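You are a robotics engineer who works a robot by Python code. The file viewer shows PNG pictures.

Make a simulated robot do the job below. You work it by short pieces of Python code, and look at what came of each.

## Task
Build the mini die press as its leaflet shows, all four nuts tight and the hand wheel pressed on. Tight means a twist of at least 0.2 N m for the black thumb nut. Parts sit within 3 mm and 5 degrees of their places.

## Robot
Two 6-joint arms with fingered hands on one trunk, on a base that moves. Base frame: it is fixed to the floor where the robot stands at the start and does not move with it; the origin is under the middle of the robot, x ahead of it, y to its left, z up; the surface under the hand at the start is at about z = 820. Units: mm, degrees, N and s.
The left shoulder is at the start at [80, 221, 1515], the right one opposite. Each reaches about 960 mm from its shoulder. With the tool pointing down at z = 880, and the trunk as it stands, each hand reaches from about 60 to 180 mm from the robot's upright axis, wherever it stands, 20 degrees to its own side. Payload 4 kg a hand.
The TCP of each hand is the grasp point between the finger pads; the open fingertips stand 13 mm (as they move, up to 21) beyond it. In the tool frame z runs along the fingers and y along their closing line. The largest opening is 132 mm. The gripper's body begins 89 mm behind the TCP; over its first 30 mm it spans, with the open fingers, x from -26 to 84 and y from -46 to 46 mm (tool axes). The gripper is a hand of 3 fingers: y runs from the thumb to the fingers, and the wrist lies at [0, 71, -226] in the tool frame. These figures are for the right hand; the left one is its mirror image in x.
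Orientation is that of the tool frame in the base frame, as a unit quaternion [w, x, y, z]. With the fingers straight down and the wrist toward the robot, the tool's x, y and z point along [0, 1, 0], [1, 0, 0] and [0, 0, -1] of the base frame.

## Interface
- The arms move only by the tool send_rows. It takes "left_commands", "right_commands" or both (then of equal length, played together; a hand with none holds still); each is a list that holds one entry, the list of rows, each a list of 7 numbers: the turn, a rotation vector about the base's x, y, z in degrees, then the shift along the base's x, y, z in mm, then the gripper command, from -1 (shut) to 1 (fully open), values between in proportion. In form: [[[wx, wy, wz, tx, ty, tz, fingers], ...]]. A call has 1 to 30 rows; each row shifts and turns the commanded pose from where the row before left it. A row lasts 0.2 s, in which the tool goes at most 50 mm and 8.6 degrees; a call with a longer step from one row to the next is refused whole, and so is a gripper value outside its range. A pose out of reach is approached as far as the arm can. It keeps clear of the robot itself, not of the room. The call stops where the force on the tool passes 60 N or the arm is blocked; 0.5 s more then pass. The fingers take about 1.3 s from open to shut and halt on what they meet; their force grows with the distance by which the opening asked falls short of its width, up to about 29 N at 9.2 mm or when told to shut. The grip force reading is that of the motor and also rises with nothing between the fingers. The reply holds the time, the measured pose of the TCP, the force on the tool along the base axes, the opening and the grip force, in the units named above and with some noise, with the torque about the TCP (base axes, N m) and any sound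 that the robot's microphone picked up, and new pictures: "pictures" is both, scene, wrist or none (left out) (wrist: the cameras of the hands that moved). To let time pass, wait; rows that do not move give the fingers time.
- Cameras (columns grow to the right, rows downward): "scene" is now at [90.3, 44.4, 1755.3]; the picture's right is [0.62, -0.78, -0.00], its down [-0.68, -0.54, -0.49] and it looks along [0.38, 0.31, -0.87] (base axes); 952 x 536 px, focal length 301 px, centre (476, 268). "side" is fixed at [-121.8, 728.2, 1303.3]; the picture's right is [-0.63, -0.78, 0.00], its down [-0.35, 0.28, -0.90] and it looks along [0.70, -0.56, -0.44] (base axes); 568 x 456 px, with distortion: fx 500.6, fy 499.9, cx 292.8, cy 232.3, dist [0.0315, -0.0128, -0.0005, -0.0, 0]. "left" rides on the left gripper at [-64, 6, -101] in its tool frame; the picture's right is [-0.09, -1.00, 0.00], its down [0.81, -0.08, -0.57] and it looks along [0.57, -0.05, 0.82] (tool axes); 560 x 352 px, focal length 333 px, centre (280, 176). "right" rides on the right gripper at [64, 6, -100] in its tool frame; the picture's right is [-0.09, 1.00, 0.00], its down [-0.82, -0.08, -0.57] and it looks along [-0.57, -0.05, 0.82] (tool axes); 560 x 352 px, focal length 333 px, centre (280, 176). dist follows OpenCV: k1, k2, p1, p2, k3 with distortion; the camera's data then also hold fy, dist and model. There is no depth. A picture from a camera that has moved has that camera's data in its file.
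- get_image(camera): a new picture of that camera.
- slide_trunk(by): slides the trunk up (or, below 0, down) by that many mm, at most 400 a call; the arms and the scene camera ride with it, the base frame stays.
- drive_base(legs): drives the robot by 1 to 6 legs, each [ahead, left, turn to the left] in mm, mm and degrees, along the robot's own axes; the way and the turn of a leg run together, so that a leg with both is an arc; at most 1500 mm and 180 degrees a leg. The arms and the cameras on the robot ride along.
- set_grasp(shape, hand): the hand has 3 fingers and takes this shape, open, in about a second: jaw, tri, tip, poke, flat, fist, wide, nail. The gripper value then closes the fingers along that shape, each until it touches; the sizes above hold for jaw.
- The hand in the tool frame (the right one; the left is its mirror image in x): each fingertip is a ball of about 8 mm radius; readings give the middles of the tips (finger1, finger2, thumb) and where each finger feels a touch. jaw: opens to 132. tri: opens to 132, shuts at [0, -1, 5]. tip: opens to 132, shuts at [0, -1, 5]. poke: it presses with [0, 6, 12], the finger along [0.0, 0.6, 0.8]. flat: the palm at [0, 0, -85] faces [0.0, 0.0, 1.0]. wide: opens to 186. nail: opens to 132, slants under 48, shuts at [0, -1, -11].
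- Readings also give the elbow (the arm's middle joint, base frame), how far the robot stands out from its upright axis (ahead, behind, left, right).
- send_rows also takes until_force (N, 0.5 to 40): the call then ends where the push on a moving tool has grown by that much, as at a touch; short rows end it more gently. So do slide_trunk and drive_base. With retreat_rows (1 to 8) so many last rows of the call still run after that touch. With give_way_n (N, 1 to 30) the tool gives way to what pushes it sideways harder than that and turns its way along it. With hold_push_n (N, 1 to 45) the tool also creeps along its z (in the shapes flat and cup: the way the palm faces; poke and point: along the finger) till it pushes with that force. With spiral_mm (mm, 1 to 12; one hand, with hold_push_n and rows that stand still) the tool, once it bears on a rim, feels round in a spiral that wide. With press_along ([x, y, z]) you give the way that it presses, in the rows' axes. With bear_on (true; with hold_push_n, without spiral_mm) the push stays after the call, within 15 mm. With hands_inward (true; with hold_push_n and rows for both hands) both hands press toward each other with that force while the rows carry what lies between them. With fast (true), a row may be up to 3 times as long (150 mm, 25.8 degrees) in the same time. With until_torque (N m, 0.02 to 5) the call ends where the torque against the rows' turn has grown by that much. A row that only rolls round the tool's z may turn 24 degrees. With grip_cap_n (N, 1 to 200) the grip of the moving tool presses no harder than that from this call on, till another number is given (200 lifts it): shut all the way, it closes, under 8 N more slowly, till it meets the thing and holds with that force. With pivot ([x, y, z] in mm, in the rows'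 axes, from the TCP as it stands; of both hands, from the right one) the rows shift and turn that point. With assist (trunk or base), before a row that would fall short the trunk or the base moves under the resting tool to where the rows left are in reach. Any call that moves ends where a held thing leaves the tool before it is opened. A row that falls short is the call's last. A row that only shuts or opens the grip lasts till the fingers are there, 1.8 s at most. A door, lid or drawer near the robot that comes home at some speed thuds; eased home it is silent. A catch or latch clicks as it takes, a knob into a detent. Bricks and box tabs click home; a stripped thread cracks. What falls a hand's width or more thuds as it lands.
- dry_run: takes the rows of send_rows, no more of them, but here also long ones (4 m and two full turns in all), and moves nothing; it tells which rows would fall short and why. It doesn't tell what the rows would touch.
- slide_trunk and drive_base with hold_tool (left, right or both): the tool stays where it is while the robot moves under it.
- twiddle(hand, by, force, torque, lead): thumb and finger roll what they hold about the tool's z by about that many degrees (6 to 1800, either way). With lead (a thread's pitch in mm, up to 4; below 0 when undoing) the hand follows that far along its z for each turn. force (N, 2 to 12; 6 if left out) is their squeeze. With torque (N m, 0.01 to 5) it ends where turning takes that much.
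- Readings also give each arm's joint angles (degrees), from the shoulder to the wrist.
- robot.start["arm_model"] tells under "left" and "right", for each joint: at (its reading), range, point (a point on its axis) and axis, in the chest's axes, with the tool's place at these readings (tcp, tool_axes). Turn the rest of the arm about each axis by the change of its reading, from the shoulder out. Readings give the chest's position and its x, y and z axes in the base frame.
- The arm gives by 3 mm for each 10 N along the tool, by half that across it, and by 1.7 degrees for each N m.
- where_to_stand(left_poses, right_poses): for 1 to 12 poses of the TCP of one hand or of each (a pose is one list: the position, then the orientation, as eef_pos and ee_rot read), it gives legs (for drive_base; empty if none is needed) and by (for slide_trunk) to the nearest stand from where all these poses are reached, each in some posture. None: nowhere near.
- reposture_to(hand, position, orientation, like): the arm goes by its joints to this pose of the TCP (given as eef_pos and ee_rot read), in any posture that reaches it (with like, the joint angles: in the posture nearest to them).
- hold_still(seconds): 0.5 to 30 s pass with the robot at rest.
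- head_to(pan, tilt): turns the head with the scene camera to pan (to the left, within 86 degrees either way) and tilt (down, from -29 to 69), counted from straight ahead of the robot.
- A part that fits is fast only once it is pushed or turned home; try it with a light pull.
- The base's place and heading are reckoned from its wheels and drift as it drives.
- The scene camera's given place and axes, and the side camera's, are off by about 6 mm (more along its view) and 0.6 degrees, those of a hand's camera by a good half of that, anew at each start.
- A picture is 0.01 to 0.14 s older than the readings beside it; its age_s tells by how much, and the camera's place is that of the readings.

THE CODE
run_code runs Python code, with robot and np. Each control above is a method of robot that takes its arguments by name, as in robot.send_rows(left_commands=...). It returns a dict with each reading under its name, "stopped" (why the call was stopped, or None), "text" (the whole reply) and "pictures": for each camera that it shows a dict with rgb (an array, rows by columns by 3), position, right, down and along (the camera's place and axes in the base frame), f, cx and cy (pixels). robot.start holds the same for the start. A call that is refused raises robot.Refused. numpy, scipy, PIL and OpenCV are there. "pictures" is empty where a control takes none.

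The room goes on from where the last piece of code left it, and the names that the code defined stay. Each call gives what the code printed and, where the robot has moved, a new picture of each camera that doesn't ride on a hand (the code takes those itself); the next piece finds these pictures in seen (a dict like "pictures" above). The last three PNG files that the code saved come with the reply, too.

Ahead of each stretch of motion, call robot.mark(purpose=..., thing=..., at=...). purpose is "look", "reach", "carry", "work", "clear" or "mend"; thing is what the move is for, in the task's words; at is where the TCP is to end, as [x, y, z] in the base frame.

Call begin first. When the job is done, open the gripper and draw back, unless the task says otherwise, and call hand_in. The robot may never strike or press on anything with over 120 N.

Request:
begin()

```text
The code runs in /workdir/runs/start0.
clock: 0.0
left_eef_pos: [728.5, 222.7, 987.1]
left_ee_rot: [0.174, 0.685, 0.686, 0.175]
left_force: [0.0, -0.3, 0.9]
left_torque: [-0.02, -0.01, -0.04]
left_gripper_width: 132.0
left_grasp_force: 0.1
left_shape: jaw
left_fingertips: [[-11.5, 74.0, 5.5], [12.4, 73.5, 5.3], [-0.3, -75.5, 4.4]]
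left_joint angles: [0.0, 36.6, 0.0, 57.2, 0.0, -105.1, 0.0]
left_elbow: [336.7, 218.2, 1238.9]
right_eef_pos: [608.6, 38.3, 986.1]
right_ee_rot: [0.0, 0.707, 0.707, -0.001]
right_force: [0.3, 0.4, -0.3]
right_torque: [0.01, -0.04, 0.0]
right_gripper_width: 131.9
right_grasp_force: 0.1
right_shape: jaw
right_fingertips: [[11.1, 74.1, 5.2], [-11.8, 73.9, 5.0], [0.3, -75.3, 4.1]]
right_joint angles: [-23.5, 52.0, 0.0, 27.4, 16.5, -115.9, 25.8]
right_elbow: [372.5, -94.9, 1314.9]
trunk travel left (down, up): [-767.0, 73.0]
robot x, y, heading: [-1.2, 0.6, -0.1]
stands out: [807.0, 290.0, 294.0, 314.0]
chest position: [5.5, 1.4, 1514.2]
chest axes: [[1.0, 0.0, -0.0037], [0.0, 1.0, -0.0008], [0.0037, 0.0008, 1.0]]
head pan, tilt: [38.7, 60.6]
at 0 s; pictures: scene, side
```

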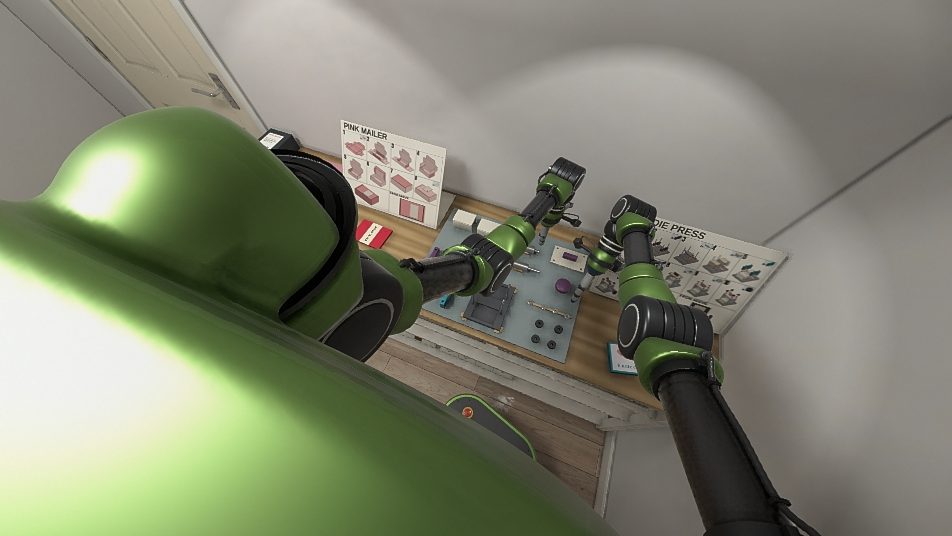

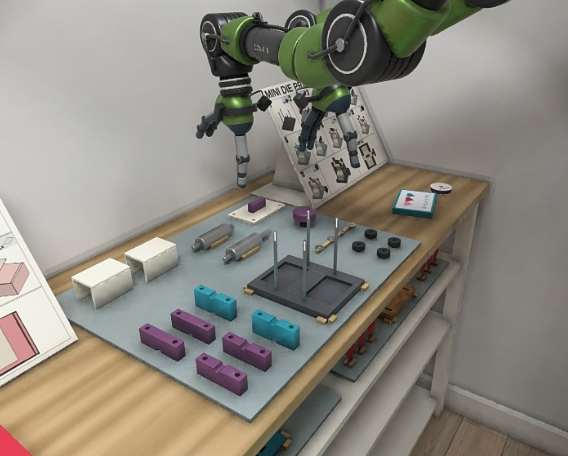

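```python
from PIL import Image
import cv2, json
print(robot.start.keys())
print(robot.start['arm_model'])
ims={}
for c in ['scene','side','left','right']:
    r=robot.get_image(camera=c)
    print(r.keys())
    p=r['pictures'][c]
    ims[c]=p
    print({k:v for k,v in p.items() if k!='rgb'})
Image.fromarray(ims['scene']['rgb'][140:400,400:800]).resize((1600,1040),Image.LANCZOS).save('a.png')
Image.fromarray(ims['left']['rgb']).resize((1120,704),Image.LANCZOS).save('b.png')
Image.fromarray(ims['right']['rgb']).resize((1120,704),Image.LANCZOS).save('c.png')
```

```text
dict_keys(['stopped', 'text', 'clock', 'left_eef_pos', 'left_ee_rot', 'left_force', 'left_torque', 'left_gripper_width', 'left_grasp_force', 'left_shape', 'left_fingertips', 'left_joint angles', 'left_elbow', 'right_eef_pos', 'right_ee_rot', 'right_force', 'right_torque', 'right_gripper_width', 'right_grasp_force', 'right_shape', 'right_fingertips', 'right_joint angles', 'right_elbow', 'trunk travel left (down, up)', 'robot x, y, heading', 'stands out', 'chest position', 'chest axes', 'head pan, tilt', 'pictures', 'arm_model'])
{'left': {'at': [0.0, 36.64, 0.0, 57.22, 0.0, -105.05, 0.0], 'range': [[-107.0, 107.0], [-66.0, 124.0], [0.0, 0.0], [2.0, 147.0], [-164.0, 164.0], [-115.0, 115.0], [-172.0, 172.0]], 'point': [[74.0, 219.6, 104.2], [74.4, 219.7, 0.6], [141.9, 219.7, -89.4], [329.6, 219.9, -276.7], [441.5, 219.9, -306.8], [673.5, 219.9, -290.3], [660.1, 219.9, -359.0]], 'axis': [[-0.0037, -0.0008, 1.0], [0.0, -1.0, -0.0008], [0.0, 0.0, 0.0], [0.0, -1.0, -0.0008], [-0.9975, 0.0001, -0.0709], [0.0, -1.0, -0.0008], [0.1905, -0.0008, 0.9817]], 'slides': [False, False, False, False, False, False, False], 'tcp': [721.1, 220.1, -521.9], 'tool_axes': [[0.0, 1.0, 0.0008], [0.8745, -0.0004, 0.4851], [0.4851, 0.0007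, -0.8745]]}, 'right': {'at': [-23.47, 52.03, 0.0, 27.37, 16.47, -115.9, 25.8], 'range': [[-107.0, 107.0], [-66.0, 124.0], [0.0, 0.0], [2.0, 147.0], [-164.0, 164.0], [-115.0, 115.0], [-172.0, 172.0]], 'point': [[74.0, -222.1, 103.9], [74.4, -222.0, 0.2], [156.0, -186.6, -68.6], [367.7, -94.8, -199.3], [460.2, -54.7, -256.4], [670.0, 36.4, -298.3], [625.4, 36.4, -352.2]], 'axis': [[0.0037, 0.0008, -1.0], [0.3983, -0.9172, 0.0008], [0.0, 0.0, 0.0], [0.3983, -0.9172, 0.0008], [0.9023, 0.3917, -0.1803], [0.3352, -0.9002, -0.2782], [-0.6381, 0.0003, -0.7699]], 'slides': [False, False, False, False, False, False, False], 'tcp': [600.7, 36.5, -524.4], 'tool_axes': [[-0.0001, 1.0, 0.0005], [1.0, 0.0001, 0.006], [0.006, 0.0005, -1.0]]}}
dict_keys(['stopped', 'text', 'taken', 'pictures'])
{'position': array([  90.3,   44.4, 1755.3]), 'right': array([ 0.6246, -0.7809, -0.0017]), 'down': array([-0.6821, -0.5445, -0.4881]), 'along': array([ 0.3802,  0.306 , -0.8728]), 'f': 301.3, 'cx': 476.0, 'cy': 268.0, 'age_s': 0.116}
dict_keys(['stopped', 'text', 'taken', 'pictures'])
{'position': array([-121.8,  728.2, 1303.3]), 'right': array([-0.628 , -0.7782,  0.    ]), 'down': array([-0.3457,  0.2789, -0.8959]), 'along': array([ 0.6973, -0.5626, -0.4442]), 'f': 500.6, 'cx': 292.8, 'cy': 232.3, 'fy': 499.9, 'dist': array([ 0.0315, -0.0128, -0.0005, -0.    ,  0.    ]), 'model': 'radial', 'age_s': 0.106}
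dict_keys(['stopped', 'text', 'taken', 'pictures'])
{'position': array([ 685.4,  157. , 1077.3]), 'right': array([-0.8734, -0.0933, -0.4781]), 'down': array([-0.3429,  0.8149,  0.4674]), 'along': array([ 0.346 ,  0.5721, -0.7436]), 'f': 333.1, 'cx': 280.0, 'cy': 176.0, 'age_s': 0.113}
dict_keys(['stopped', 'text', 'taken', 'pictures'])
{'position': array([ 613.5,  102. , 1085.5]), 'right': array([ 0.9957, -0.0927, -0.0023]), 'down': array([-0.0744, -0.8142,  0.5759]), 'along': array([-0.0552, -0.5732, -0.8175]), 'f': 333.1, 'cx': 280.0, 'cy': 176.0, 'age_s': 0.111}
at 0 s; pictures: a.png, b.png, c.png
```

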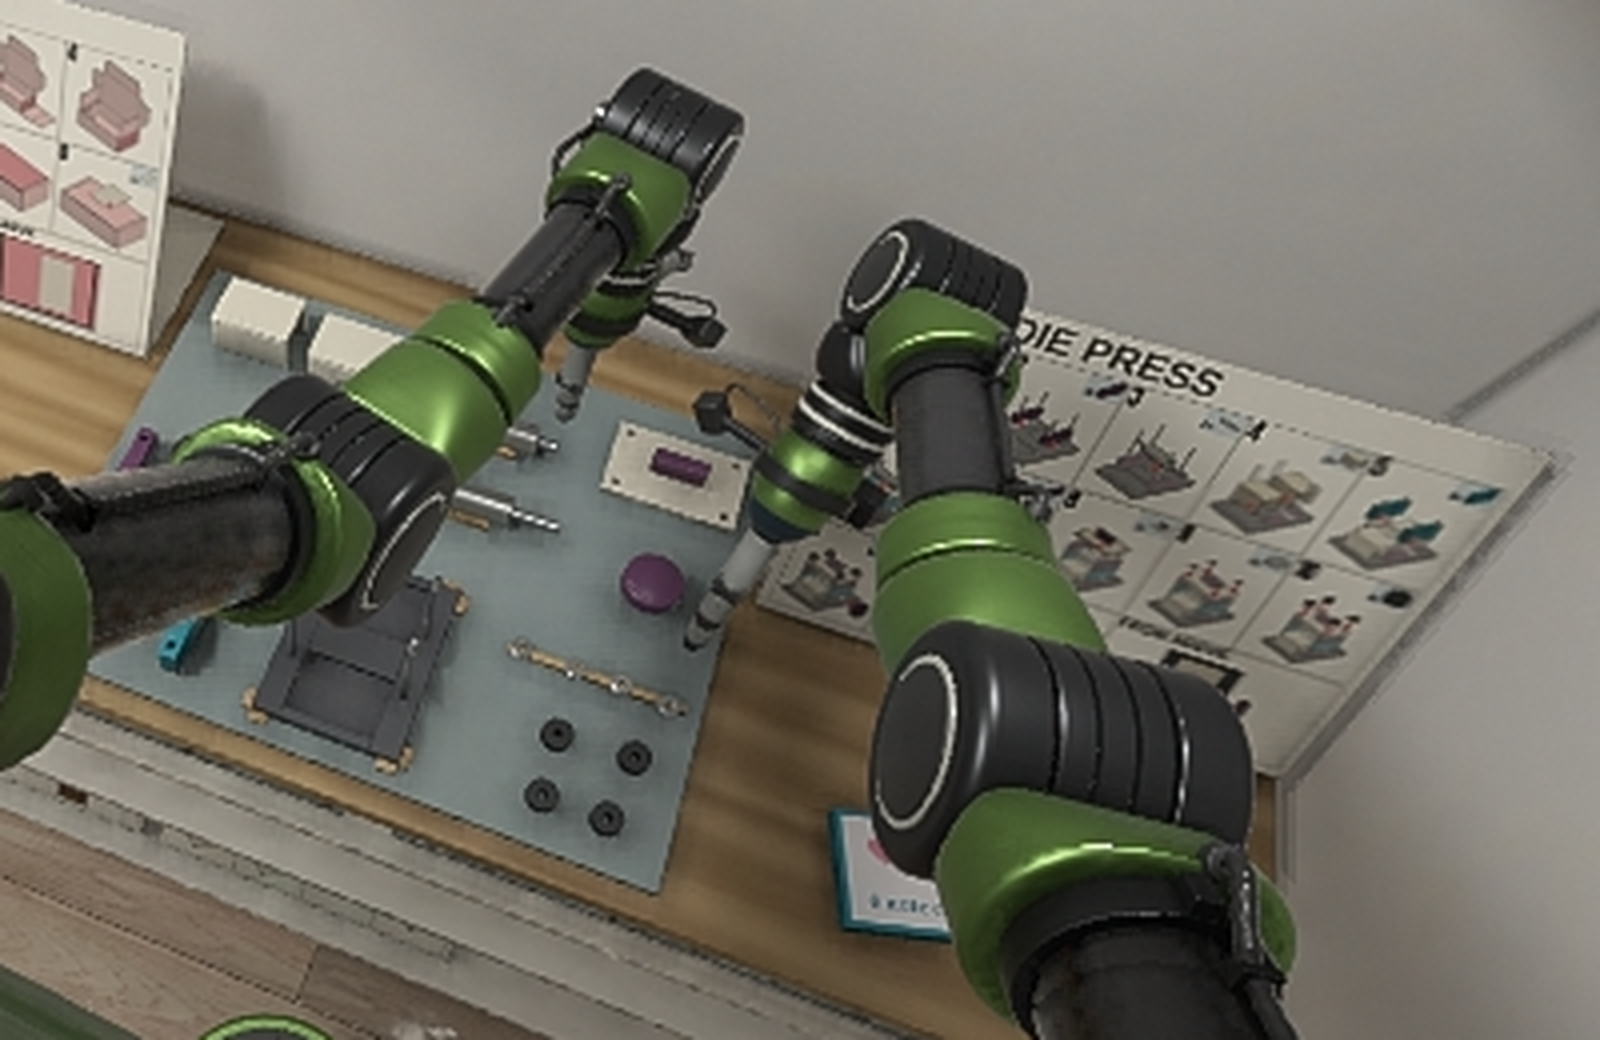

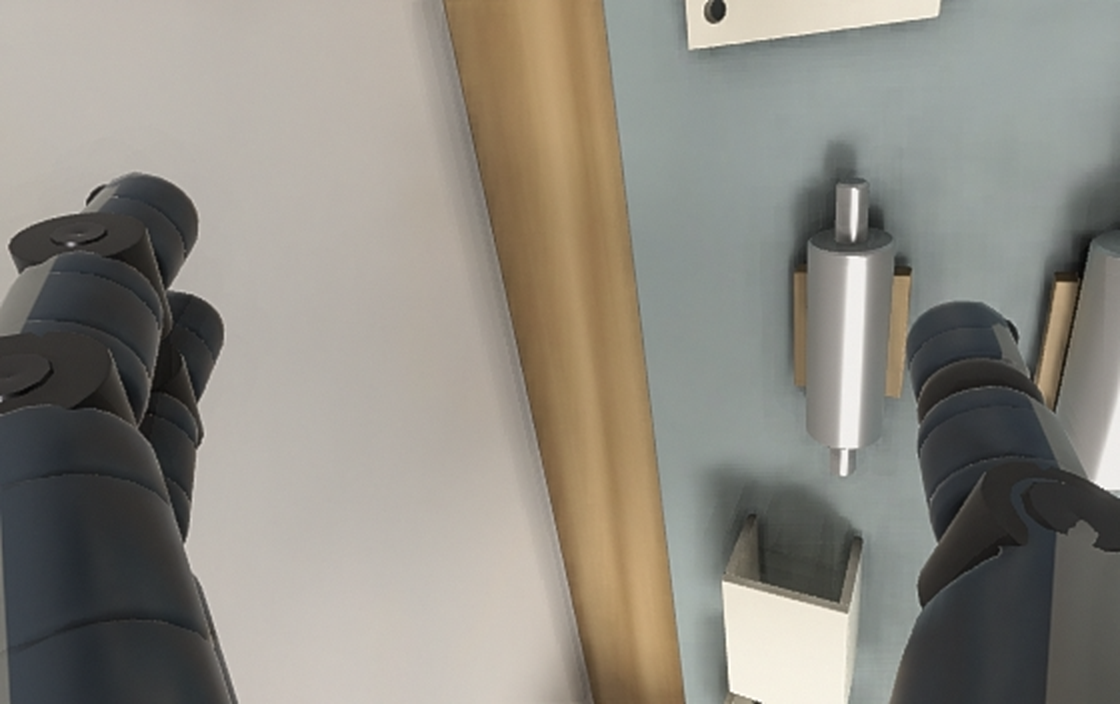

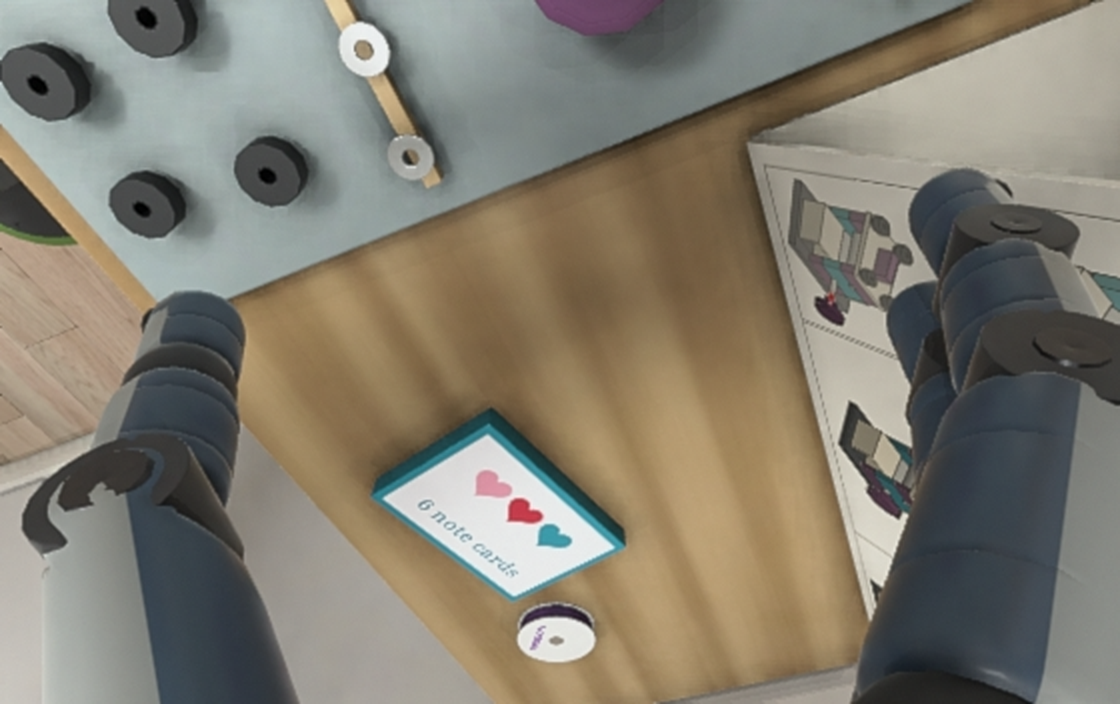

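```python
import os, pickle
from scipy.spatial.transform import Rotation as Rot
np.set_printoptions(precision=2,suppress=True,linewidth=160)
def ray(p,u,v):
    fx=p['f']; fy=p.get('fy',fx)
    if 'dist' in p:
        K=np.array([[fx,0,p['cx']],[0,fy,p['cy']],[0,0,1]])
        x,y=cv2.undistortPoints(np.array([[[u,v]]],float),K,np.array(p['dist']))[0,0]
    else:
        x=(u-p['cx'])/fx; y=(v-p['cy'])/fy
    d=np.array(p['along'])+x*np.array(p['right'])+y*np.array(p['down'])
    return np.array(p['position'],float),d/np.linalg.norm(d)
def onz(p,u,v,z):
    o,d=ray(p,u,v); return o+d*(z-o[2])/d[2]
def proj(p,P):
    P=np.asarray(P,float); D=P-np.array(p['position'])
    z=D@np.array(p['along']); x=D@np.array(p['right'])/z; y=D@np.array(p['down'])/z
    fx=p['f']; fy=p.get('fy',fx)
    if 'dist' in p:
        k1,k2,p1,p2,k3=p['dist']; r2=x*x+y*y; f=1+k1*r2+k2*r2**2+k3*r2**3
        x,y=x*f+2*p1*x*y+p2*(r2+2*x*x), y*f+p1*(r2+2*y*y)+2*p2*x*y
    return np.stack([p['cx']+fx*x,p['cy']+fy*y],-1)
def tri(obs):
    A=np.zeros((3,3));b=np.zeros(3)
    for p,u,v in obs:
        o,d=ray(p,u,v); M=np.eye(3)-np.outer(d,d); A+=M;b+=M@o
    P=np.linalg.solve(A,b)
    return P,[proj(p,P)-np.array([u,v]) for p,u,v in obs]
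def crop(p,u0,v0,u1,v1,s,name=None,grid=10):
    im=Image.fromarray(p['rgb'] if isinstance(p,dict) else p).crop((u0,v0,u1,v1)).resize((int((u1-u0)*s),int((v1-v0)*s)),Image.BICUBIC)
    a=np.array(im)
    if grid:
        for u in range((u0//grid+1)*grid,u1,grid):
            x=int((u-u0+0.5)*s); cv2.line(a,(x,0),(x,8),(255,255,0),1)
            if u%(2*grid)==0: cv2.putText(a,str(u),(x-12,20),0,0.4,(255,255,0),1)
        for v in range((v0//grid+1)*grid,v1,grid):
            y=int((v-v0+0.5)*s); cv2.line(a,(0,y),(8,y),(255,255,0),1)
            if v%(2*grid)==0: cv2.putText(a,str(v),(10,y+4),0,0.4,(255,255,0),1)
    if name: Image.fromarray(a).save(name)
    return a
def avg_img(c,n=6):
    ps=[robot.get_image(camera=c)['pictures'][c] for i in range(n)]
    p=dict(ps[-1]); p['rgb']=np.mean([q['rgb'].astype(float) for q in ps],0).round().astype(np.uint8)
    for k in ['position','right','down','along']: p[k]=np.mean([q[k] for q in ps],0)
    return p
S0=avg_img('scene'); D0=avg_img('side'); L0=avg_img('left'); R0=avg_img('right')
for n,(u,v) in dict(matFR=(565,363),matFL=(418,308),matBL=(455,207),edgeR=(662,409)).items(): print(n,onz(S0,u,v,820))
for n,(u,v) in dict(matFR=(423,246),matFL=(250,421),matBL=(55,296)).items(): print(n,onz(D0,u,v,820))
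crop(D0,40,170,440,430,4,'a.png')
crop(D0,250,70,400,220,7,'b.png')
crop(S0,570,200,800,340,6,'c.png')
```

```text
matFR [408.65 -43.33 820.  ]
matFL [259.35 427.63 820.  ]
matBL [664.1  613.25 820.  ]
edgeR [ 469.23 -321.21  820.  ]
matFR [419.35 -52.27 820.  ]
matFL [262.31 485.99 820.  ]
matBL [701.31 589.51 820.  ]
at 0 s; pictures: a.png, b.png, c.png
```

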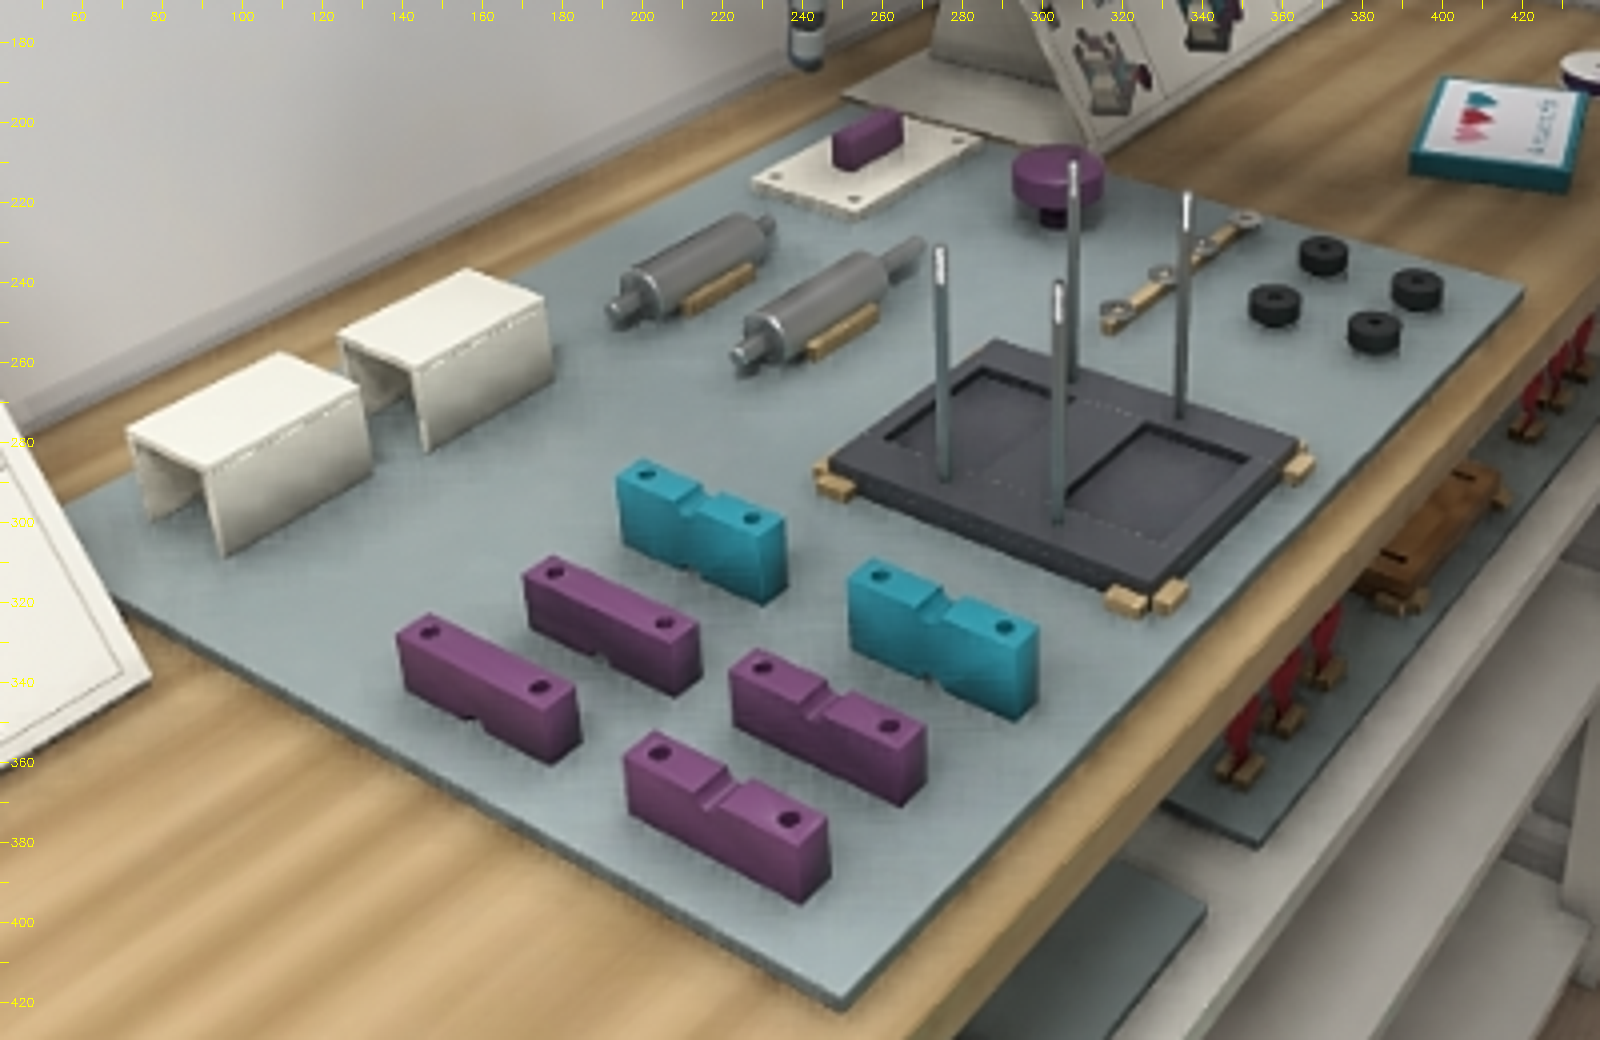

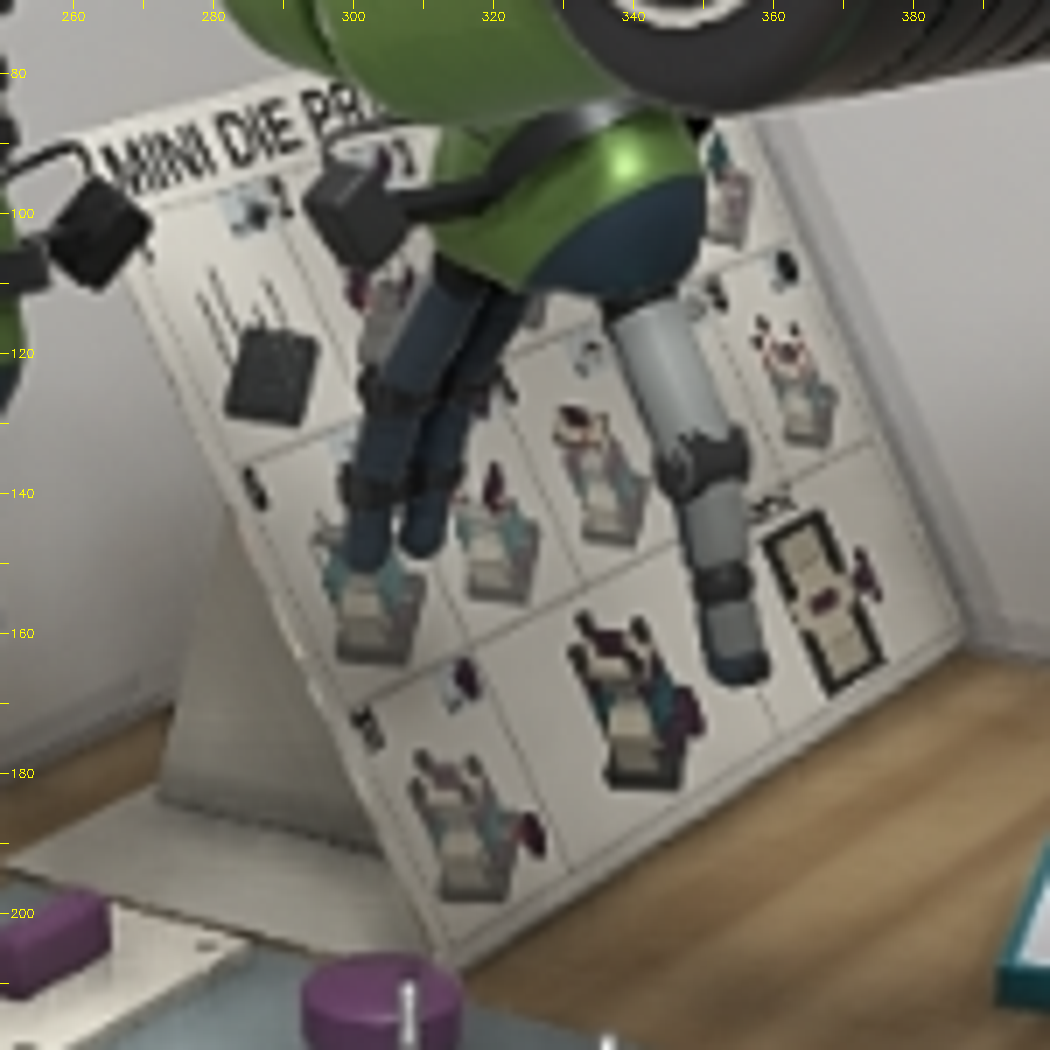

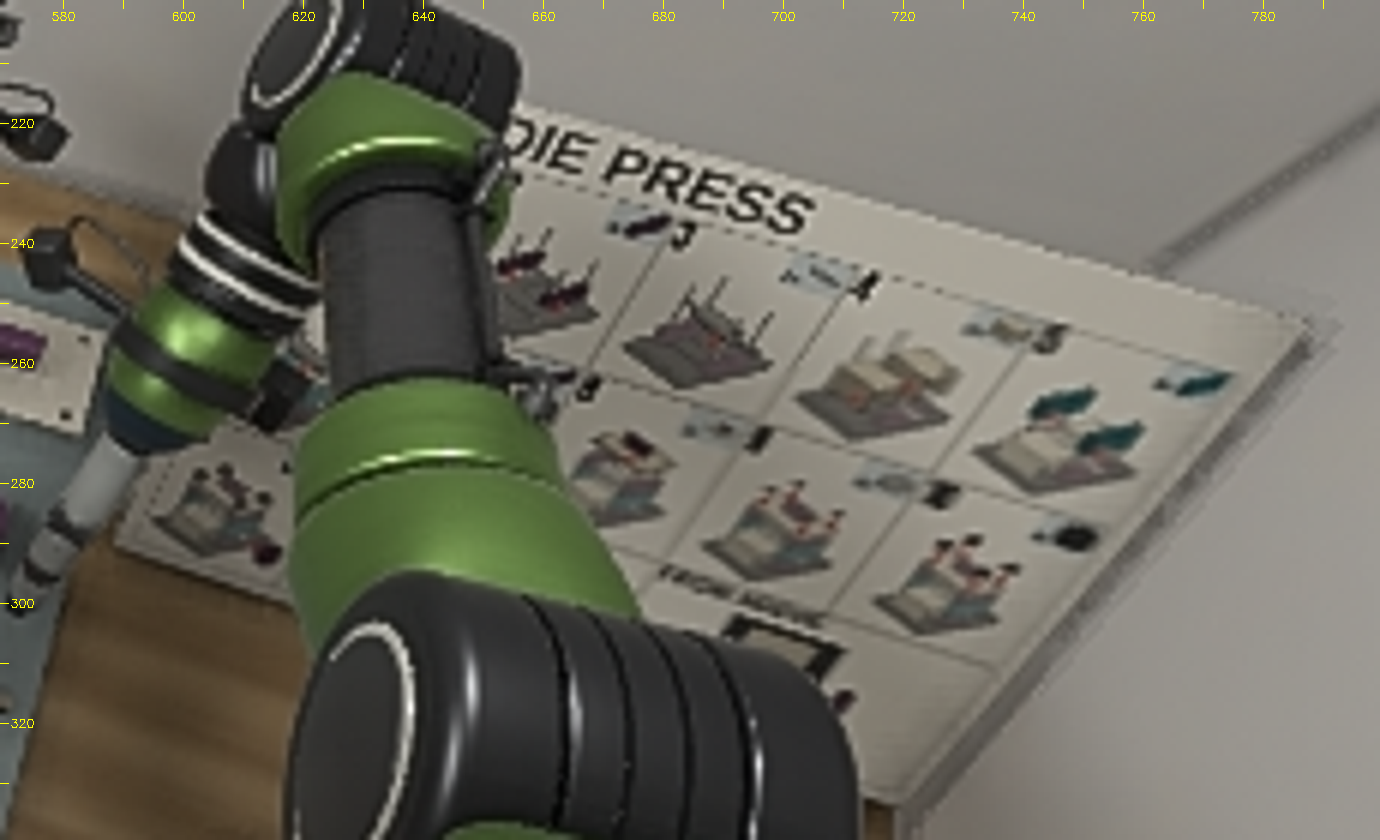

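```python
AM=robot.start['arm_model']
def q2R(q): return Rot.from_quat([q[1],q[2],q[3],q[0]]).as_matrix()
def R2q(R):
    x,y,z,w=Rot.from_matrix(R).as_quat(); return [float(w),float(x),float(y),float(z)]
def rv(ax,deg):
    ax=np.array(ax,float); return Rot.from_rotvec(ax/np.linalg.norm(ax)*np.radians(deg)).as_matrix()
def fk_chest(h,q):
    m=AM[h]; R=np.eye(3); t=np.zeros(3); pts=[];axs=[]
    for i in range(7):
        ax=np.array(m['axis'][i]); p=np.array(m['point'][i])
        pts.append(R@p+t); axs.append(R@ax)
        if np.linalg.norm(ax)<0.5: continue
        Ri=rv(ax,q[i]-m['at'][i]); t=t+R@(p-Ri@p); R=R@Ri
    return R@np.array(m['tcp'])+t, R@np.array(m['tool_axes']).T, np.array(pts),np.array(axs)
st=robot.start
for h in ['left','right']:
    P,R,pts,axs=fk_chest(h,st[h+'_joint angles']); C=np.array(st['chest axes']).T
    print(C@P+st['chest position'], st[h+'_eef_pos']); print(C@R, q2R(st[h+'_ee_rot']))
# top view
def topview(p,z,x0,x1,y0,y1,s,ang=0):
    a=np.array([np.cos(np.radians(ang)),np.sin(np.radians(ang)),0]); l=np.array([-a[1],a[0],0])
    A,Lf=np.meshgrid(np.arange(x1,x0,-1/s),np.arange(y1,y0,-1/s),indexing='ij')
    P=A[...,None]*a+Lf[...,None]*l+np.array([0,0,z])
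    uv=proj(p,P).astype(np.float32)
    im=cv2.remap(p['rgb'],uv[...,0],uv[...,1],cv2.INTER_CUBIC)
    g=50 if s<4 else 10
    for x in range(int(np.ceil(x0/g))*g,int(x1),g):
        y=int((x1-x)*s); cv2.line(im,(0,y),(12,y),(255,255,0),1); cv2.putText(im,str(x),(14,y+4),0,0.4,(255,255,0),1)
    for y in range(int(np.ceil(y0/g))*g,int(y1),g):
        x=int((y1-y)*s); cv2.line(im,(x,0),(x,12),(255,255,0),1); cv2.putText(im,str(y),(x-12,24),0,0.4,(255,255,0),1)
    return im
Image.fromarray(topview(D0,823,340,900,-250,450,2,16.3)).save('a.png')
Image.fromarray(topview(S0,823,340,900,-700,450,1.3,16.3)).save('b.png')
print(tri([(S0,589,291),(D0,313,207)]))
print(tri([(S0,788,254),(D0,356,85)]))
print(tri([(S0,719,334),(D0,388,160)]))
print(onz(D0,260,88,1100))
```

```text
[724.01 221.08 988.83] [728.5, 222.7, 987.1]
[[ 0.    0.88  0.48]
 [ 1.   -0.    0.  ]
 [-0.    0.48 -0.88]] [[-0.    0.88  0.48]
 [ 1.    0.    0.  ]
 [ 0.    0.48 -0.88]]
[603.98  37.83 987.4 ] [608.6, 38.3, 986.1]
[[-0.  1.  0.]
 [ 1.  0.  0.]
 [ 0.  0. -1.]] [[-0.  1. -0.]
 [ 1. -0. -0.]
 [-0. -0. -1.]]
(array([666.35,  21.11, 838.73]), [array([ 0.02, -3.01]), array([3.8 , 2.13])])
(array([ 949.84, -356.88, 1045.52]), [array([-0.48,  6.19]), array([-4.71, -3.38])])
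(array([ 781.91, -364.34,  843.66]), [array([-0.06, -2.81]), array([2.65, 1.31])])
[ 792.03   82.46 1100.  ]
at 0 s; pictures: a.png, b.png
```

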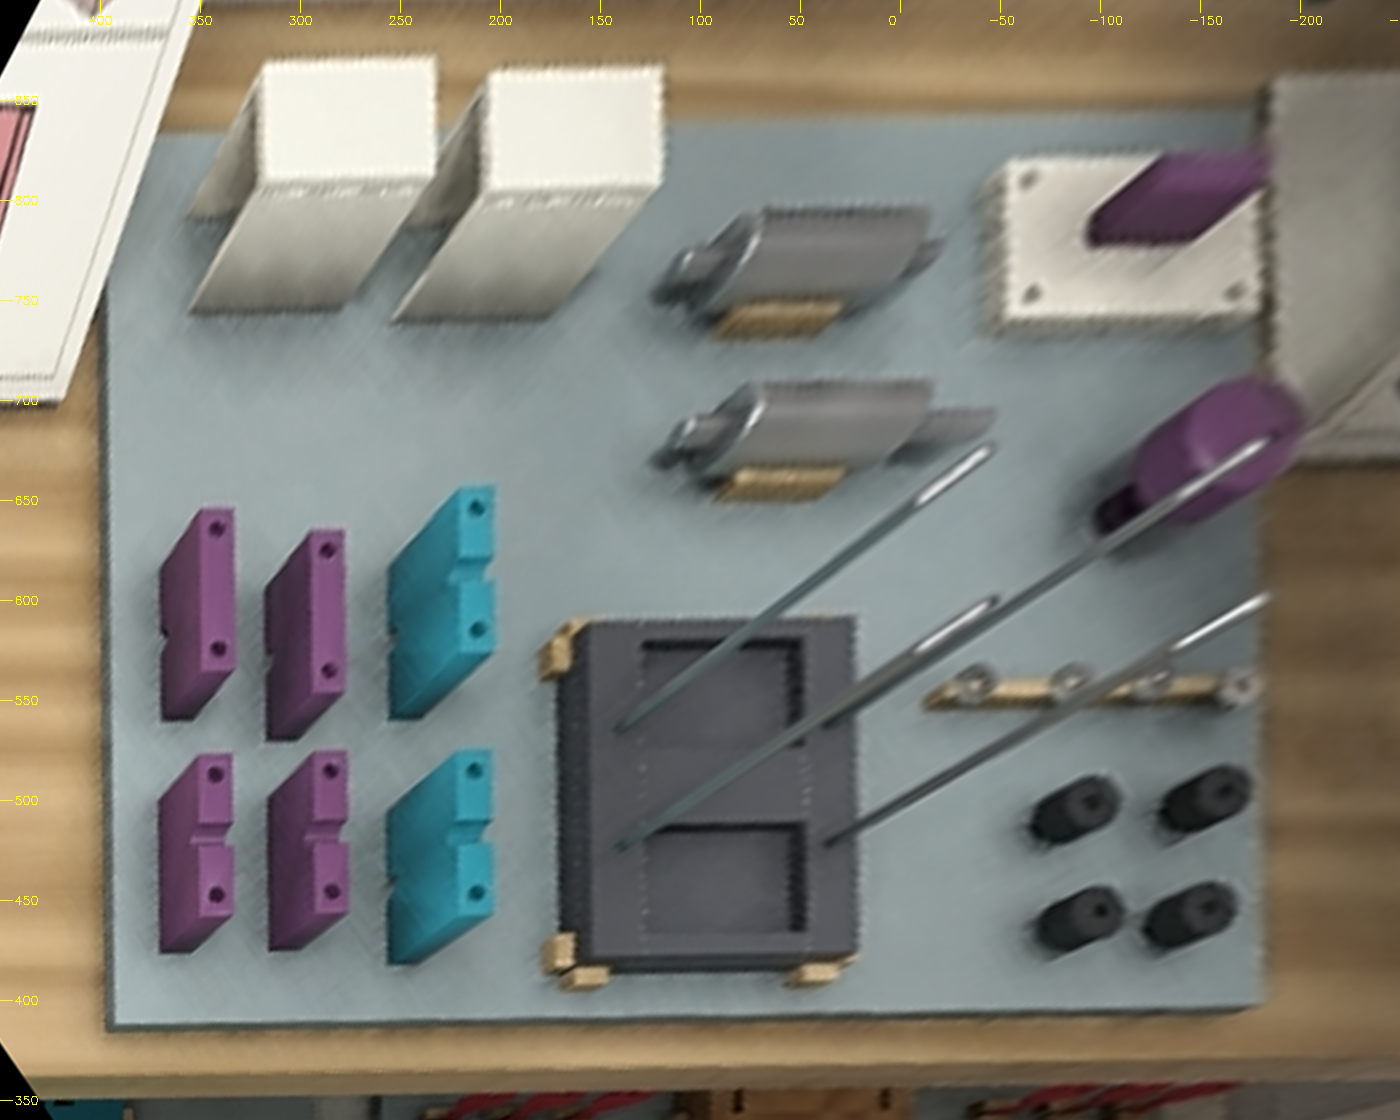

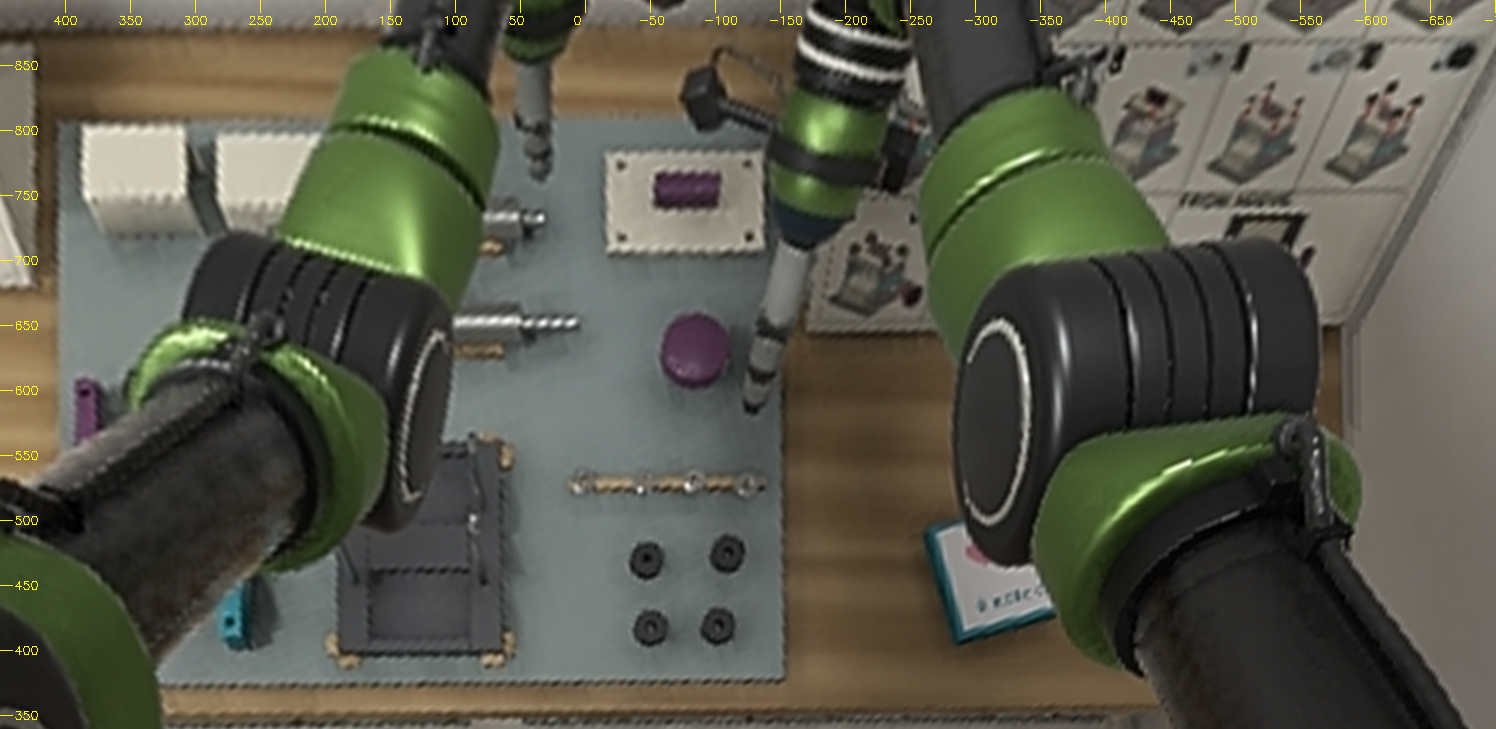

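```python
from scipy.optimize import least_squares
IDX=[0,1,3,4,5,6]
def _rod(ax,th):
    x,y,z=ax; K=np.array([[0,-z,y],[z,0,-x],[-y,x,0]]); return np.eye(3)+np.sin(th)*K+(1-np.cos(th))*K@K
_M={h:dict(ax=[np.array(AM[h]['axis'][i])/np.linalg.norm(AM[h]['axis'][i]) for i in IDX],pt=[np.array(AM[h]['point'][i]) for i in IDX],at=np.array(AM[h]['at'])[IDX],rg=np.array(AM[h]['range'])[IDX],tcp=np.array(AM[h]['tcp']),T=np.array(AM[h]['tool_axes']).T) for h in AM}
def fk6(h,q):
    m=_M[h]; R=np.eye(3); t=np.zeros(3); pts=[];axs=[]
    for i in range(6):
        p=m['pt'][i]; pts.append(R@p+t); axs.append(R@m['ax'][i])
        Ri=_rod(m['ax'][i],np.radians(q[i]-m['at'][i])); t=t+R@(p-Ri@p); R=R@Ri
    return R@m['tcp']+t,R@m['T'],np.array(pts),np.array(axs)
def ik6(h,P,R,q0,it=60):
    q=np.array(q0,float)
    for k in range(it):
        p,r,pts,axs=fk6(h,q)
        e=np.r_[P-p,200*Rot.from_matrix(R@r.T).as_rotvec()]
        if np.linalg.norm(e)<0.05: return q,True
        J=np.vstack([np.cross(axs,p-pts).T,200*axs.T])
        dq=np.degrees(np.linalg.solve(J.T@J+25*np.eye(6),J.T@e)); m=np.abs(dq).max()
        if m>25: dq*=25/m
        q+=dq
    return q,False
def margin(h,q):
    rg=_M[h]['rg']; return np.minimum(q-rg[:,0],rg[:,1]-q).min()
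def wrap(q): return (q+180)%360-180
def ikall(h,P,R):
    out=[]
    for q0 in [[0,30,70,0,-80,0],[0,30,70,60,-80,90],[0,30,70,-60,-80,-90],[0,30,70,120,80,0],[0,30,70,-120,80,0]]:
        q,ok=ik6(h,P,R,q0)
        if ok:
            q=wrap(q)
            if q[2]>0 and not any(np.abs(q-o).max()<2 for o in out): out.append(q)
    return sorted(out,key=lambda q:-margin(h,q))
def Rdown(yaw): # tool y along heading yaw (deg), z down
    y=np.array([np.cos(np.radians(yaw)),np.sin(np.radians(yaw)),0]); z=np.array([0,0,-1.]); return np.c_[np.cross(y,z),y,z]
for dz in [-100,-200,-300]:
  print('trunk',dz)
  for h,name,(a,l,z),yaws in [('left','blk',(460,200,850),[90,-90]),('left','blkfar',(590,230,850),[90,-90]),('left','press',(490,50,860),[90,-90]),('left','pressR',(490,-50,980),[90,-90]),('left','table',(770,200,860),[0,90,-90,180]),('left','tableput',(450,0,870),[0,90,-90,180]),('right','roller',(750,-30,840),[0,180]),('right','rollerput',(490,0,980),[0,180]),('right','nut',(430,-200,835),[0,-90,90,180])]:
    for yw in yaws:
        s=ikall(h,np.array([a-5,l,z-1514-dz]),Rdown(yw))
        print(' ',h,name,yw,[(q.round().astype(int).tolist(),round(margin(h,q))) for q in s[:2]])
```

```text
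trunk -100
  left blk 90 [([8, 0, 102, 41, -104, 92], 11), ([8, 0, 102, -139, 104, -88], 11)]
  left blk -90 [([-13, 1, 100, -41, -108, -88], 7), ([-13, 1, 100, 139, 108, 92], 7)]
  left blkfar 90 [([9, 21, 74, 40, -100, 87], 15), ([9, 21, 74, -140, 100, -93], 15)]
  left blkfar -90 [([-7, 21, 75, -40, -99, -89], 16), ([-7, 21, 75, 140, 99, 91], 16)]
  left press 90 [([-14, 6, 96, 39, -91, 109], 24), ([-14, 6, 96, -141, 91, -71], 23)]
  left press -90 [([-30, 15, 86, -38, -117, -73], -2), ([-30, 15, 86, 142, 117, 107], -2)]
  left pressR 90 [([-26, 16, 104, 36, -98, 128], 17), ([-26, 16, 104, -144, 98, -52], 17)]
  left pressR -90 [([-40, 27, 87, -43, -134, -75], -19), ([-40, 27, 87, 137, 134, 105], -19)]
  left table 0 []
  left table 90 []
  left table -90 []
  left table 180 [([-2, 44, 38, -2, -42, -177], -5), ([-2, 43, 38, 178, 42, 3], -14)]
  left tableput 0 [([-27, 17, 83, 24, -135, 38], -20), ([-27, 17, 83, -156, 135, -141], -20)]
  left tableput 90 [([-22, 3, 102, 37, -88, 116], 27), ([-22, 3, 102, -143, 88, -63], 21)]
  left tableput -90 [([-38, 14, 88, -37, -123, -67], -8), ([-38, 14, 88, 143, 123, 113], -8)]
  left tableput 180 [([-36, -1, 107, -23, -73, -143], 29), ([-36, -1, 107, 157, 73, 37], 7)]
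  right roller 0 []
  right roller 180 [([-18, 52, 18, -21, -34, -149], 16), ([-18, 52, 18, 159, 34, 31], 5)]
  right rollerput 0 [([-25, 27, 88, -149, 148, -134], -33), ([-25, 27, 88, 31, -148, 46], -33)]
  right rollerput 180 [([-33, 9, 114, -21, -88, -153], 19), ([-33, 9, 114, 159, 88, 27], 5)]
  right nut 0 [([-3, 6, 93, -177, 139, -176], -24), ([-3, 6, 93, 3, -139, 4], -24)]
  right nut -90 [([8, -4, 104, 41, -103, 91], 12), ([8, -4, 104, -139, 103, -89], 12)]
  right nut 90 [([-15, -3, 103, -41, -107, -85], 8), ([-15, -3, 103, 139, 107, 95], 8)]
  right nut 180 [([-4, -16, 115, -3, -59, -175], -3), ([-4, -16, 115, 177, 59, 5], -13)]
trunk -200
  left blk 90 [([8, 4, 115, 45, -116, 104], -1), ([8, 4, 115, -135, 116, -76], -1)]
  left blk -90 [([-13, 5, 113, -46, -120, -100], -5), ([-13, 5, 113, 134, 120, 80], -5)]
  left blkfar 90 [([9, 23, 88, 43, -112, 98], 3), ([9, 23, 88, -137, 112, -82], 3)]
  left blkfar -90 [([-7, 23, 89, -43, -111, -99], 4), ([-7, 23, 89, 137, 111, 81], 4)]
  left press 90 [([-14, 10, 109, 40, -104, 119], 11), ([-14, 10, 109, -140, 104, -61], 11)]
  left press -90 [([-30, 18, 98, -45, -129, -85], -14), ([-30, 18, 98, 135, 129, 95], -14)]
  left pressR 90 [([-26, 24, 111, 38, -110, 138], 5), ([-26, 24, 111, -142, 110, -42], 5)]
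  left pressR -90 [([-40, 34, 94, -55, -143, -91], -28), ([-40, 34, 94, 125, 143, 89], -28)]
  left table 0 []
  left table 90 []
  left table -90 []
  left table 180 [([-2, 41, 59, -1, -61, -178], -6), ([-2, 41, 59, 179, 61, 2], -15)]
  left tableput 0 [([-27, 21, 95, 34, -149, 51], -34), ([-27, 21, 95, -146, 149, -129], -34)]
  left tableput 90 [([-22, 8, 114, -142, 101, -54], 14), ([-22, 8, 114, 38, -101, 126], 14)]
  left tableput -90 [([-38, 18, 100, -46, -135, -80], -20), ([-38, 18, 100, 134, 135, 100], -20)]
  left tableput 180 [([-36, 4, 119, -22, -89, -150], 22), ([-36, 4, 119, 158, 89, 30], 6)]
  right roller 0 []
  right roller 180 [([-18, 43, 52, -13, -58, -159], 13), ([-18, 43, 52, 167, 58, 21], -3)]
  right rollerput 0 [([-25, 33, 95, -131, 159, -114], -44), ([-25, 33, 95, 49, -159, 66], -44)]
  right rollerput 180 [([-33, 18, 121, -21, -103, -158], 12), ([-33, 18, 121, 159, 103, 22], 5)]
  right nut 0 [([-3, 9, 106, -176, 155, -174], -40), ([-3, 9, 106, 4, -155, 6], -40)]
  right nut -90 [([8, -1, 118, 45, -115, 103], 0), ([8, -1, 118, -135, 115, -77], 0)]
  right nut 90 [([-15, 0, 117, -46, -120, -98], -5), ([-15, 0, 117, 134, 120, 82], -5)]
  right nut 180 [([-4, -12, 129, -3, -77, -176], -4), ([-4, -12, 129, 177, 77, 4], -13)]
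trunk -300
  left blk 90 [([8, 12, 123, 53, -127, 119], -12), ([8, 12, 123, -127, 127, -61], -12)]
  left blk -90 [([-13, 13, 122, -55, -131, -116], -16), ([-13, 13, 122, 125, 131, 64], -16)]
  left blkfar 90 [([9, 29, 96, 48, -122, 109], -7), ([9, 29, 96, -132, 122, -71], -7)]
  left blkfar -90 [([-7, 29, 97, 132, 121, 69], -6), ([-7, 29, 97, -48, -121, -111], -6)]
  left press 90 [([-14, 18, 117, 44, -116, 130], -1), ([-14, 18, 117, -136, 116, -50], -1)]
  left press -90 [([-30, 25, 106, -56, -138, -101], -23), ([-30, 25, 106, 124, 138, 79], -23)]
  left pressR 90 [([-26, 35, 114, 43, -121, 148], -6), ([-26, 35, 114, -137, 121, -32], -6)]
  left pressR -90 [([-40, 43, 97, -70, -148, -110], -33), ([-40, 43, 97, 110, 148, 70], -33)]
  left table 0 []
  left table 90 [([4, 62, 37, 41, -99, 92], 16), ([4, 62, 37, -139, 99, -88], 16)]
  left table -90 [([-7, 63, 34, -40, -100, -89], 15), ([-7, 63, 34, 140, 100, 91], 15)]
  left table 180 [([-2, 45, 69, -1, -75, -178], -6), ([-2, 45, 69, 179, 75, 2], -15)]
  left tableput 0 [([-27, 28, 103, 55, -159, 74], -44), ([-26, 28, 103, -125, 159, -106], -44)]
  left tableput 90 [([-22, 16, 122, -139, 114, -43], 1), ([-22, 16, 122, 41, -114, 137], 1)]
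  left tableput -90 [([-38, 25, 108, -60, -144, -99], -29), ([-38, 25, 108, 120, 144, 81], -29)]
  left tableput 180 [([-36, 13, 127, -23, -105, -157], 10), ([-36, 13, 127, 157, 105, 23], 7)]
  right roller 0 []
  right roller 180 [([-18, 46, 64, -12, -72, -163], 9), ([-18, 46, 64, 168, 72, 17], -4)]
  right rollerput 0 [([-25, 43, 98, -98, 164, -79], -49), ([-25, 43, 98, 82, -164, 102], -49)]
  right rollerput 180 [([-33, 31, 124, -23, -118, -165], -3), ([-33, 31, 124, 157, 118, 15], -3)]
  right nut 0 [([-3, 16, 115, -168, 171, -166], -56), ([-3, 16, 115, 12, -171, 14], -56)]
  right nut -90 [([8, 7, 128, 53, -127, 118], -12), ([8, 7, 128, -127, 127, -62], -12)]
  right nut 90 [([-15, 8, 126, -55, -131, -114], -16), ([-15, 8, 126, 125, 131, 66], -16)]
  right nut 180 [([-4, -3, 140, -3, -97, -177], -5), ([-4, -3, 140, 177, 97, 3], -13)]
at 0 s; pictures: none, as the robot has not moved
```

```python
from scipy.spatial.transform import Slerp
ANG=16.3
def Bm(): return rv([0,0,1],ANG)
def b2w(p): return Bm()@np.array(p,float)
def w2b(p): return np.array(p,float)@Bm()
def Rb(yaw,pitch=0,roll=0):
    # tool down with y along bench heading yaw; pitch>0 tips the fingers ahead (+a); roll>0 tips them to the left (+l)
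    return Bm()@rv([1,0,0],roll)@rv([0,1,0],-pitch)@Rdown(yaw)
ST=dict(robot.start); GR={'left':1.0,'right':1.0}
def upd(r):
    for k,v in r.items():
        if k not in('pictures',): ST[k]=v
    return r
def pose(h): return np.array(ST[h+'_eef_pos'],float),q2R(ST[h+'_ee_rot'])
def gw(w): return float(np.clip(2*w/132-1,-1,1))
def mkpath(h,wps,vl=40,va=7.5,blend=0.35,start=None,g0=None):
    P0,R0_=start if start else pose(h)
    Ps=[P0];Rs=[R0_];Gs=[GR[h] if g0 is None else g0]
    for w in wps:
        Ps.append(np.array(w[0],float) if w[0] is not None else Ps[-1]); Rs.append(w[1] if len(w)>1 and w[1] is not None else Rs[-1]); Gs.append(w[2] if len(w)>2 and w[2] is not None else Gs[-1])
    d=[max(np.linalg.norm(Ps[i+1]-Ps[i])/vl,np.degrees(Rot.from_matrix(Rs[i+1]@Rs[i].T).magnitude())/va,1e-3) for i in range(len(Ps)-1)]
    T=np.r_[0,np.cumsum(d)]; sl=Slerp(T,Rot.from_matrix(Rs)); Ps=np.array(Ps)
    def f(t):
        t=float(np.clip(t,0,T[-1])); p=np.array([np.interp(t,T,Ps[:,k]) for k in range(3)])
        for i in range(1,len(T)-1):
            b=min(blend*d[i-1],blend*d[i],1.5)
            if abs(t-T[i])<b:
                v0=(Ps[i]-Ps[i-1])/d[i-1]; v1=(Ps[i+1]-Ps[i])/d[i]; s=t-T[i]+b
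                p=Ps[i]-b*v0+v0*s+(v1-v0)*s*s/(4*b)
        return p,sl(t).as_matrix(),float(np.interp(t,T,Gs))
    return f,T[-1]
def nrows(T): return int(np.ceil(T))+(2 if T>2 else (1 if T>0.5 else 0))
def sample(f,T,n):
    w=np.ones(n)
    if n>=4: w[0]=0.45;w[-1]=0.3;w[-2]=0.75;
    elif n>=2: w[-1]=0.6
    t=np.r_[0,np.cumsum(w)]/w.sum()*T
    return [f(x) for x in t]
def torows(S):
    return [[float(x) for x in np.r_[np.degrees(Rot.from_matrix(b[1]@a[1].T).as_rotvec()),b[0]-a[0],b[2]]] for a,b in zip(S[:-1],S[1:])]
def chk(h,S,q0=None,chest=None):
    C=np.array(ST['chest axes']).T; c=np.array(ST['chest position']) if chest is None else chest
    q=np.array(ST[h+'_joint angles'])[IDX] if q0 is None else q0; ms=[]
    for P,R,g in S:
        q,ok=ik6(h,C.T@(P-c)-[4,0,-1.5],C.T@R,q); ms.append(round(margin(h,q)) if ok else -99)
    return ms,q
def show(r=None,hs=('left','right')):
    if r is not None and r.get('stopped'): print('STOPPED:',r['stopped'])
    for h in hs:
        P,R=pose(h); Rr=Bm().T@R
        print(h,'b',w2b(P),'yaw %.1f'%np.degrees(np.arctan2(Rr[1,1],Rr[0,1])),'z',Rr[:,2].round(3).tolist(),'F',w2b(ST[h+'_force']),'T',w2b(ST[h+'_torque']),'w',ST[h+'_gripper_width'],'g',ST[h+'_grasp_force'],'q',np.array(ST[h+'_joint angles'])[IDX].round().astype(int).tolist())
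def extra(r):
    keys=('clock','left_','right_','trunk','robot x','stands','chest','head')
    for l in r['text'].split('\n'):
        if not l.startswith(keys) or 'touch' in l: print('  |',l)
def go(left=None,right=None,vl=40,va=7.5,dry=False,n=None,tail=0,quiet=False,blend=0.35,**kw):
    pl={h:mkpath(h,w,vl,va,blend) for h,w in (('left',left),('right',right)) if w}
    N=n or max(max(nrows(T) for f,T in pl.values()),1); rows={}
    for h,(f,T) in pl.items():
        S=sample(f,T,N); rows[h]=torows(S)+[[0,0,0,0,0,0,S[-1][2]]]*tail
        if dry:
            ms,q=chk(h,S); print(h,'n',N,'margins',ms,'q',q.round())
    N+=tail
    if dry:
        if N<=30:
            r=robot.dry_run(**{h+'_commands':[x] for h,x in rows.items()}); print(r['text'][:900])
        return rows
    for i in range(0,N,30):
        r=upd(robot.send_rows(**{h+'_commands':[x[i:i+30]] for h,x in rows.items()},**kw))
        if r['stopped']: break
    for h in rows: GR[h]=rows[h][-1][6]
    if not quiet: show(r,list(rows)); extra(r)
    return r
tgt=b2w([600,-330,1035])
rows=go(right=[(tgt,Rb(85,25))],dry=True)
```

```text
right n 16 margins [0, -2, -5, -8, -9, -10, -9, -8, -6, -3, 1, 6, 11, 16, 22, 27, 28] q [-13.  19.  90. -39. -87. -84.]
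right hand would fall short: row 2, 3, 4, 5, 6, 7, 8, 9, 10, 11, 12, 13, 14, 15 (row 2: joint 5 at its end (1 is at the shoulder); short by 15.0 mm and 7.0 degrees; another posture of the arm reaches the last pose; with assist the robot looks for a place from which the rows are in reach)
right fingertips at the last pose, as now bent (base frame): [[641.0, -80.0, 1030.0], [663.0, -75.0, 1040.0], [682.0, -223.0, 1030.0]]
at 0 s; pictures: scene, side
```

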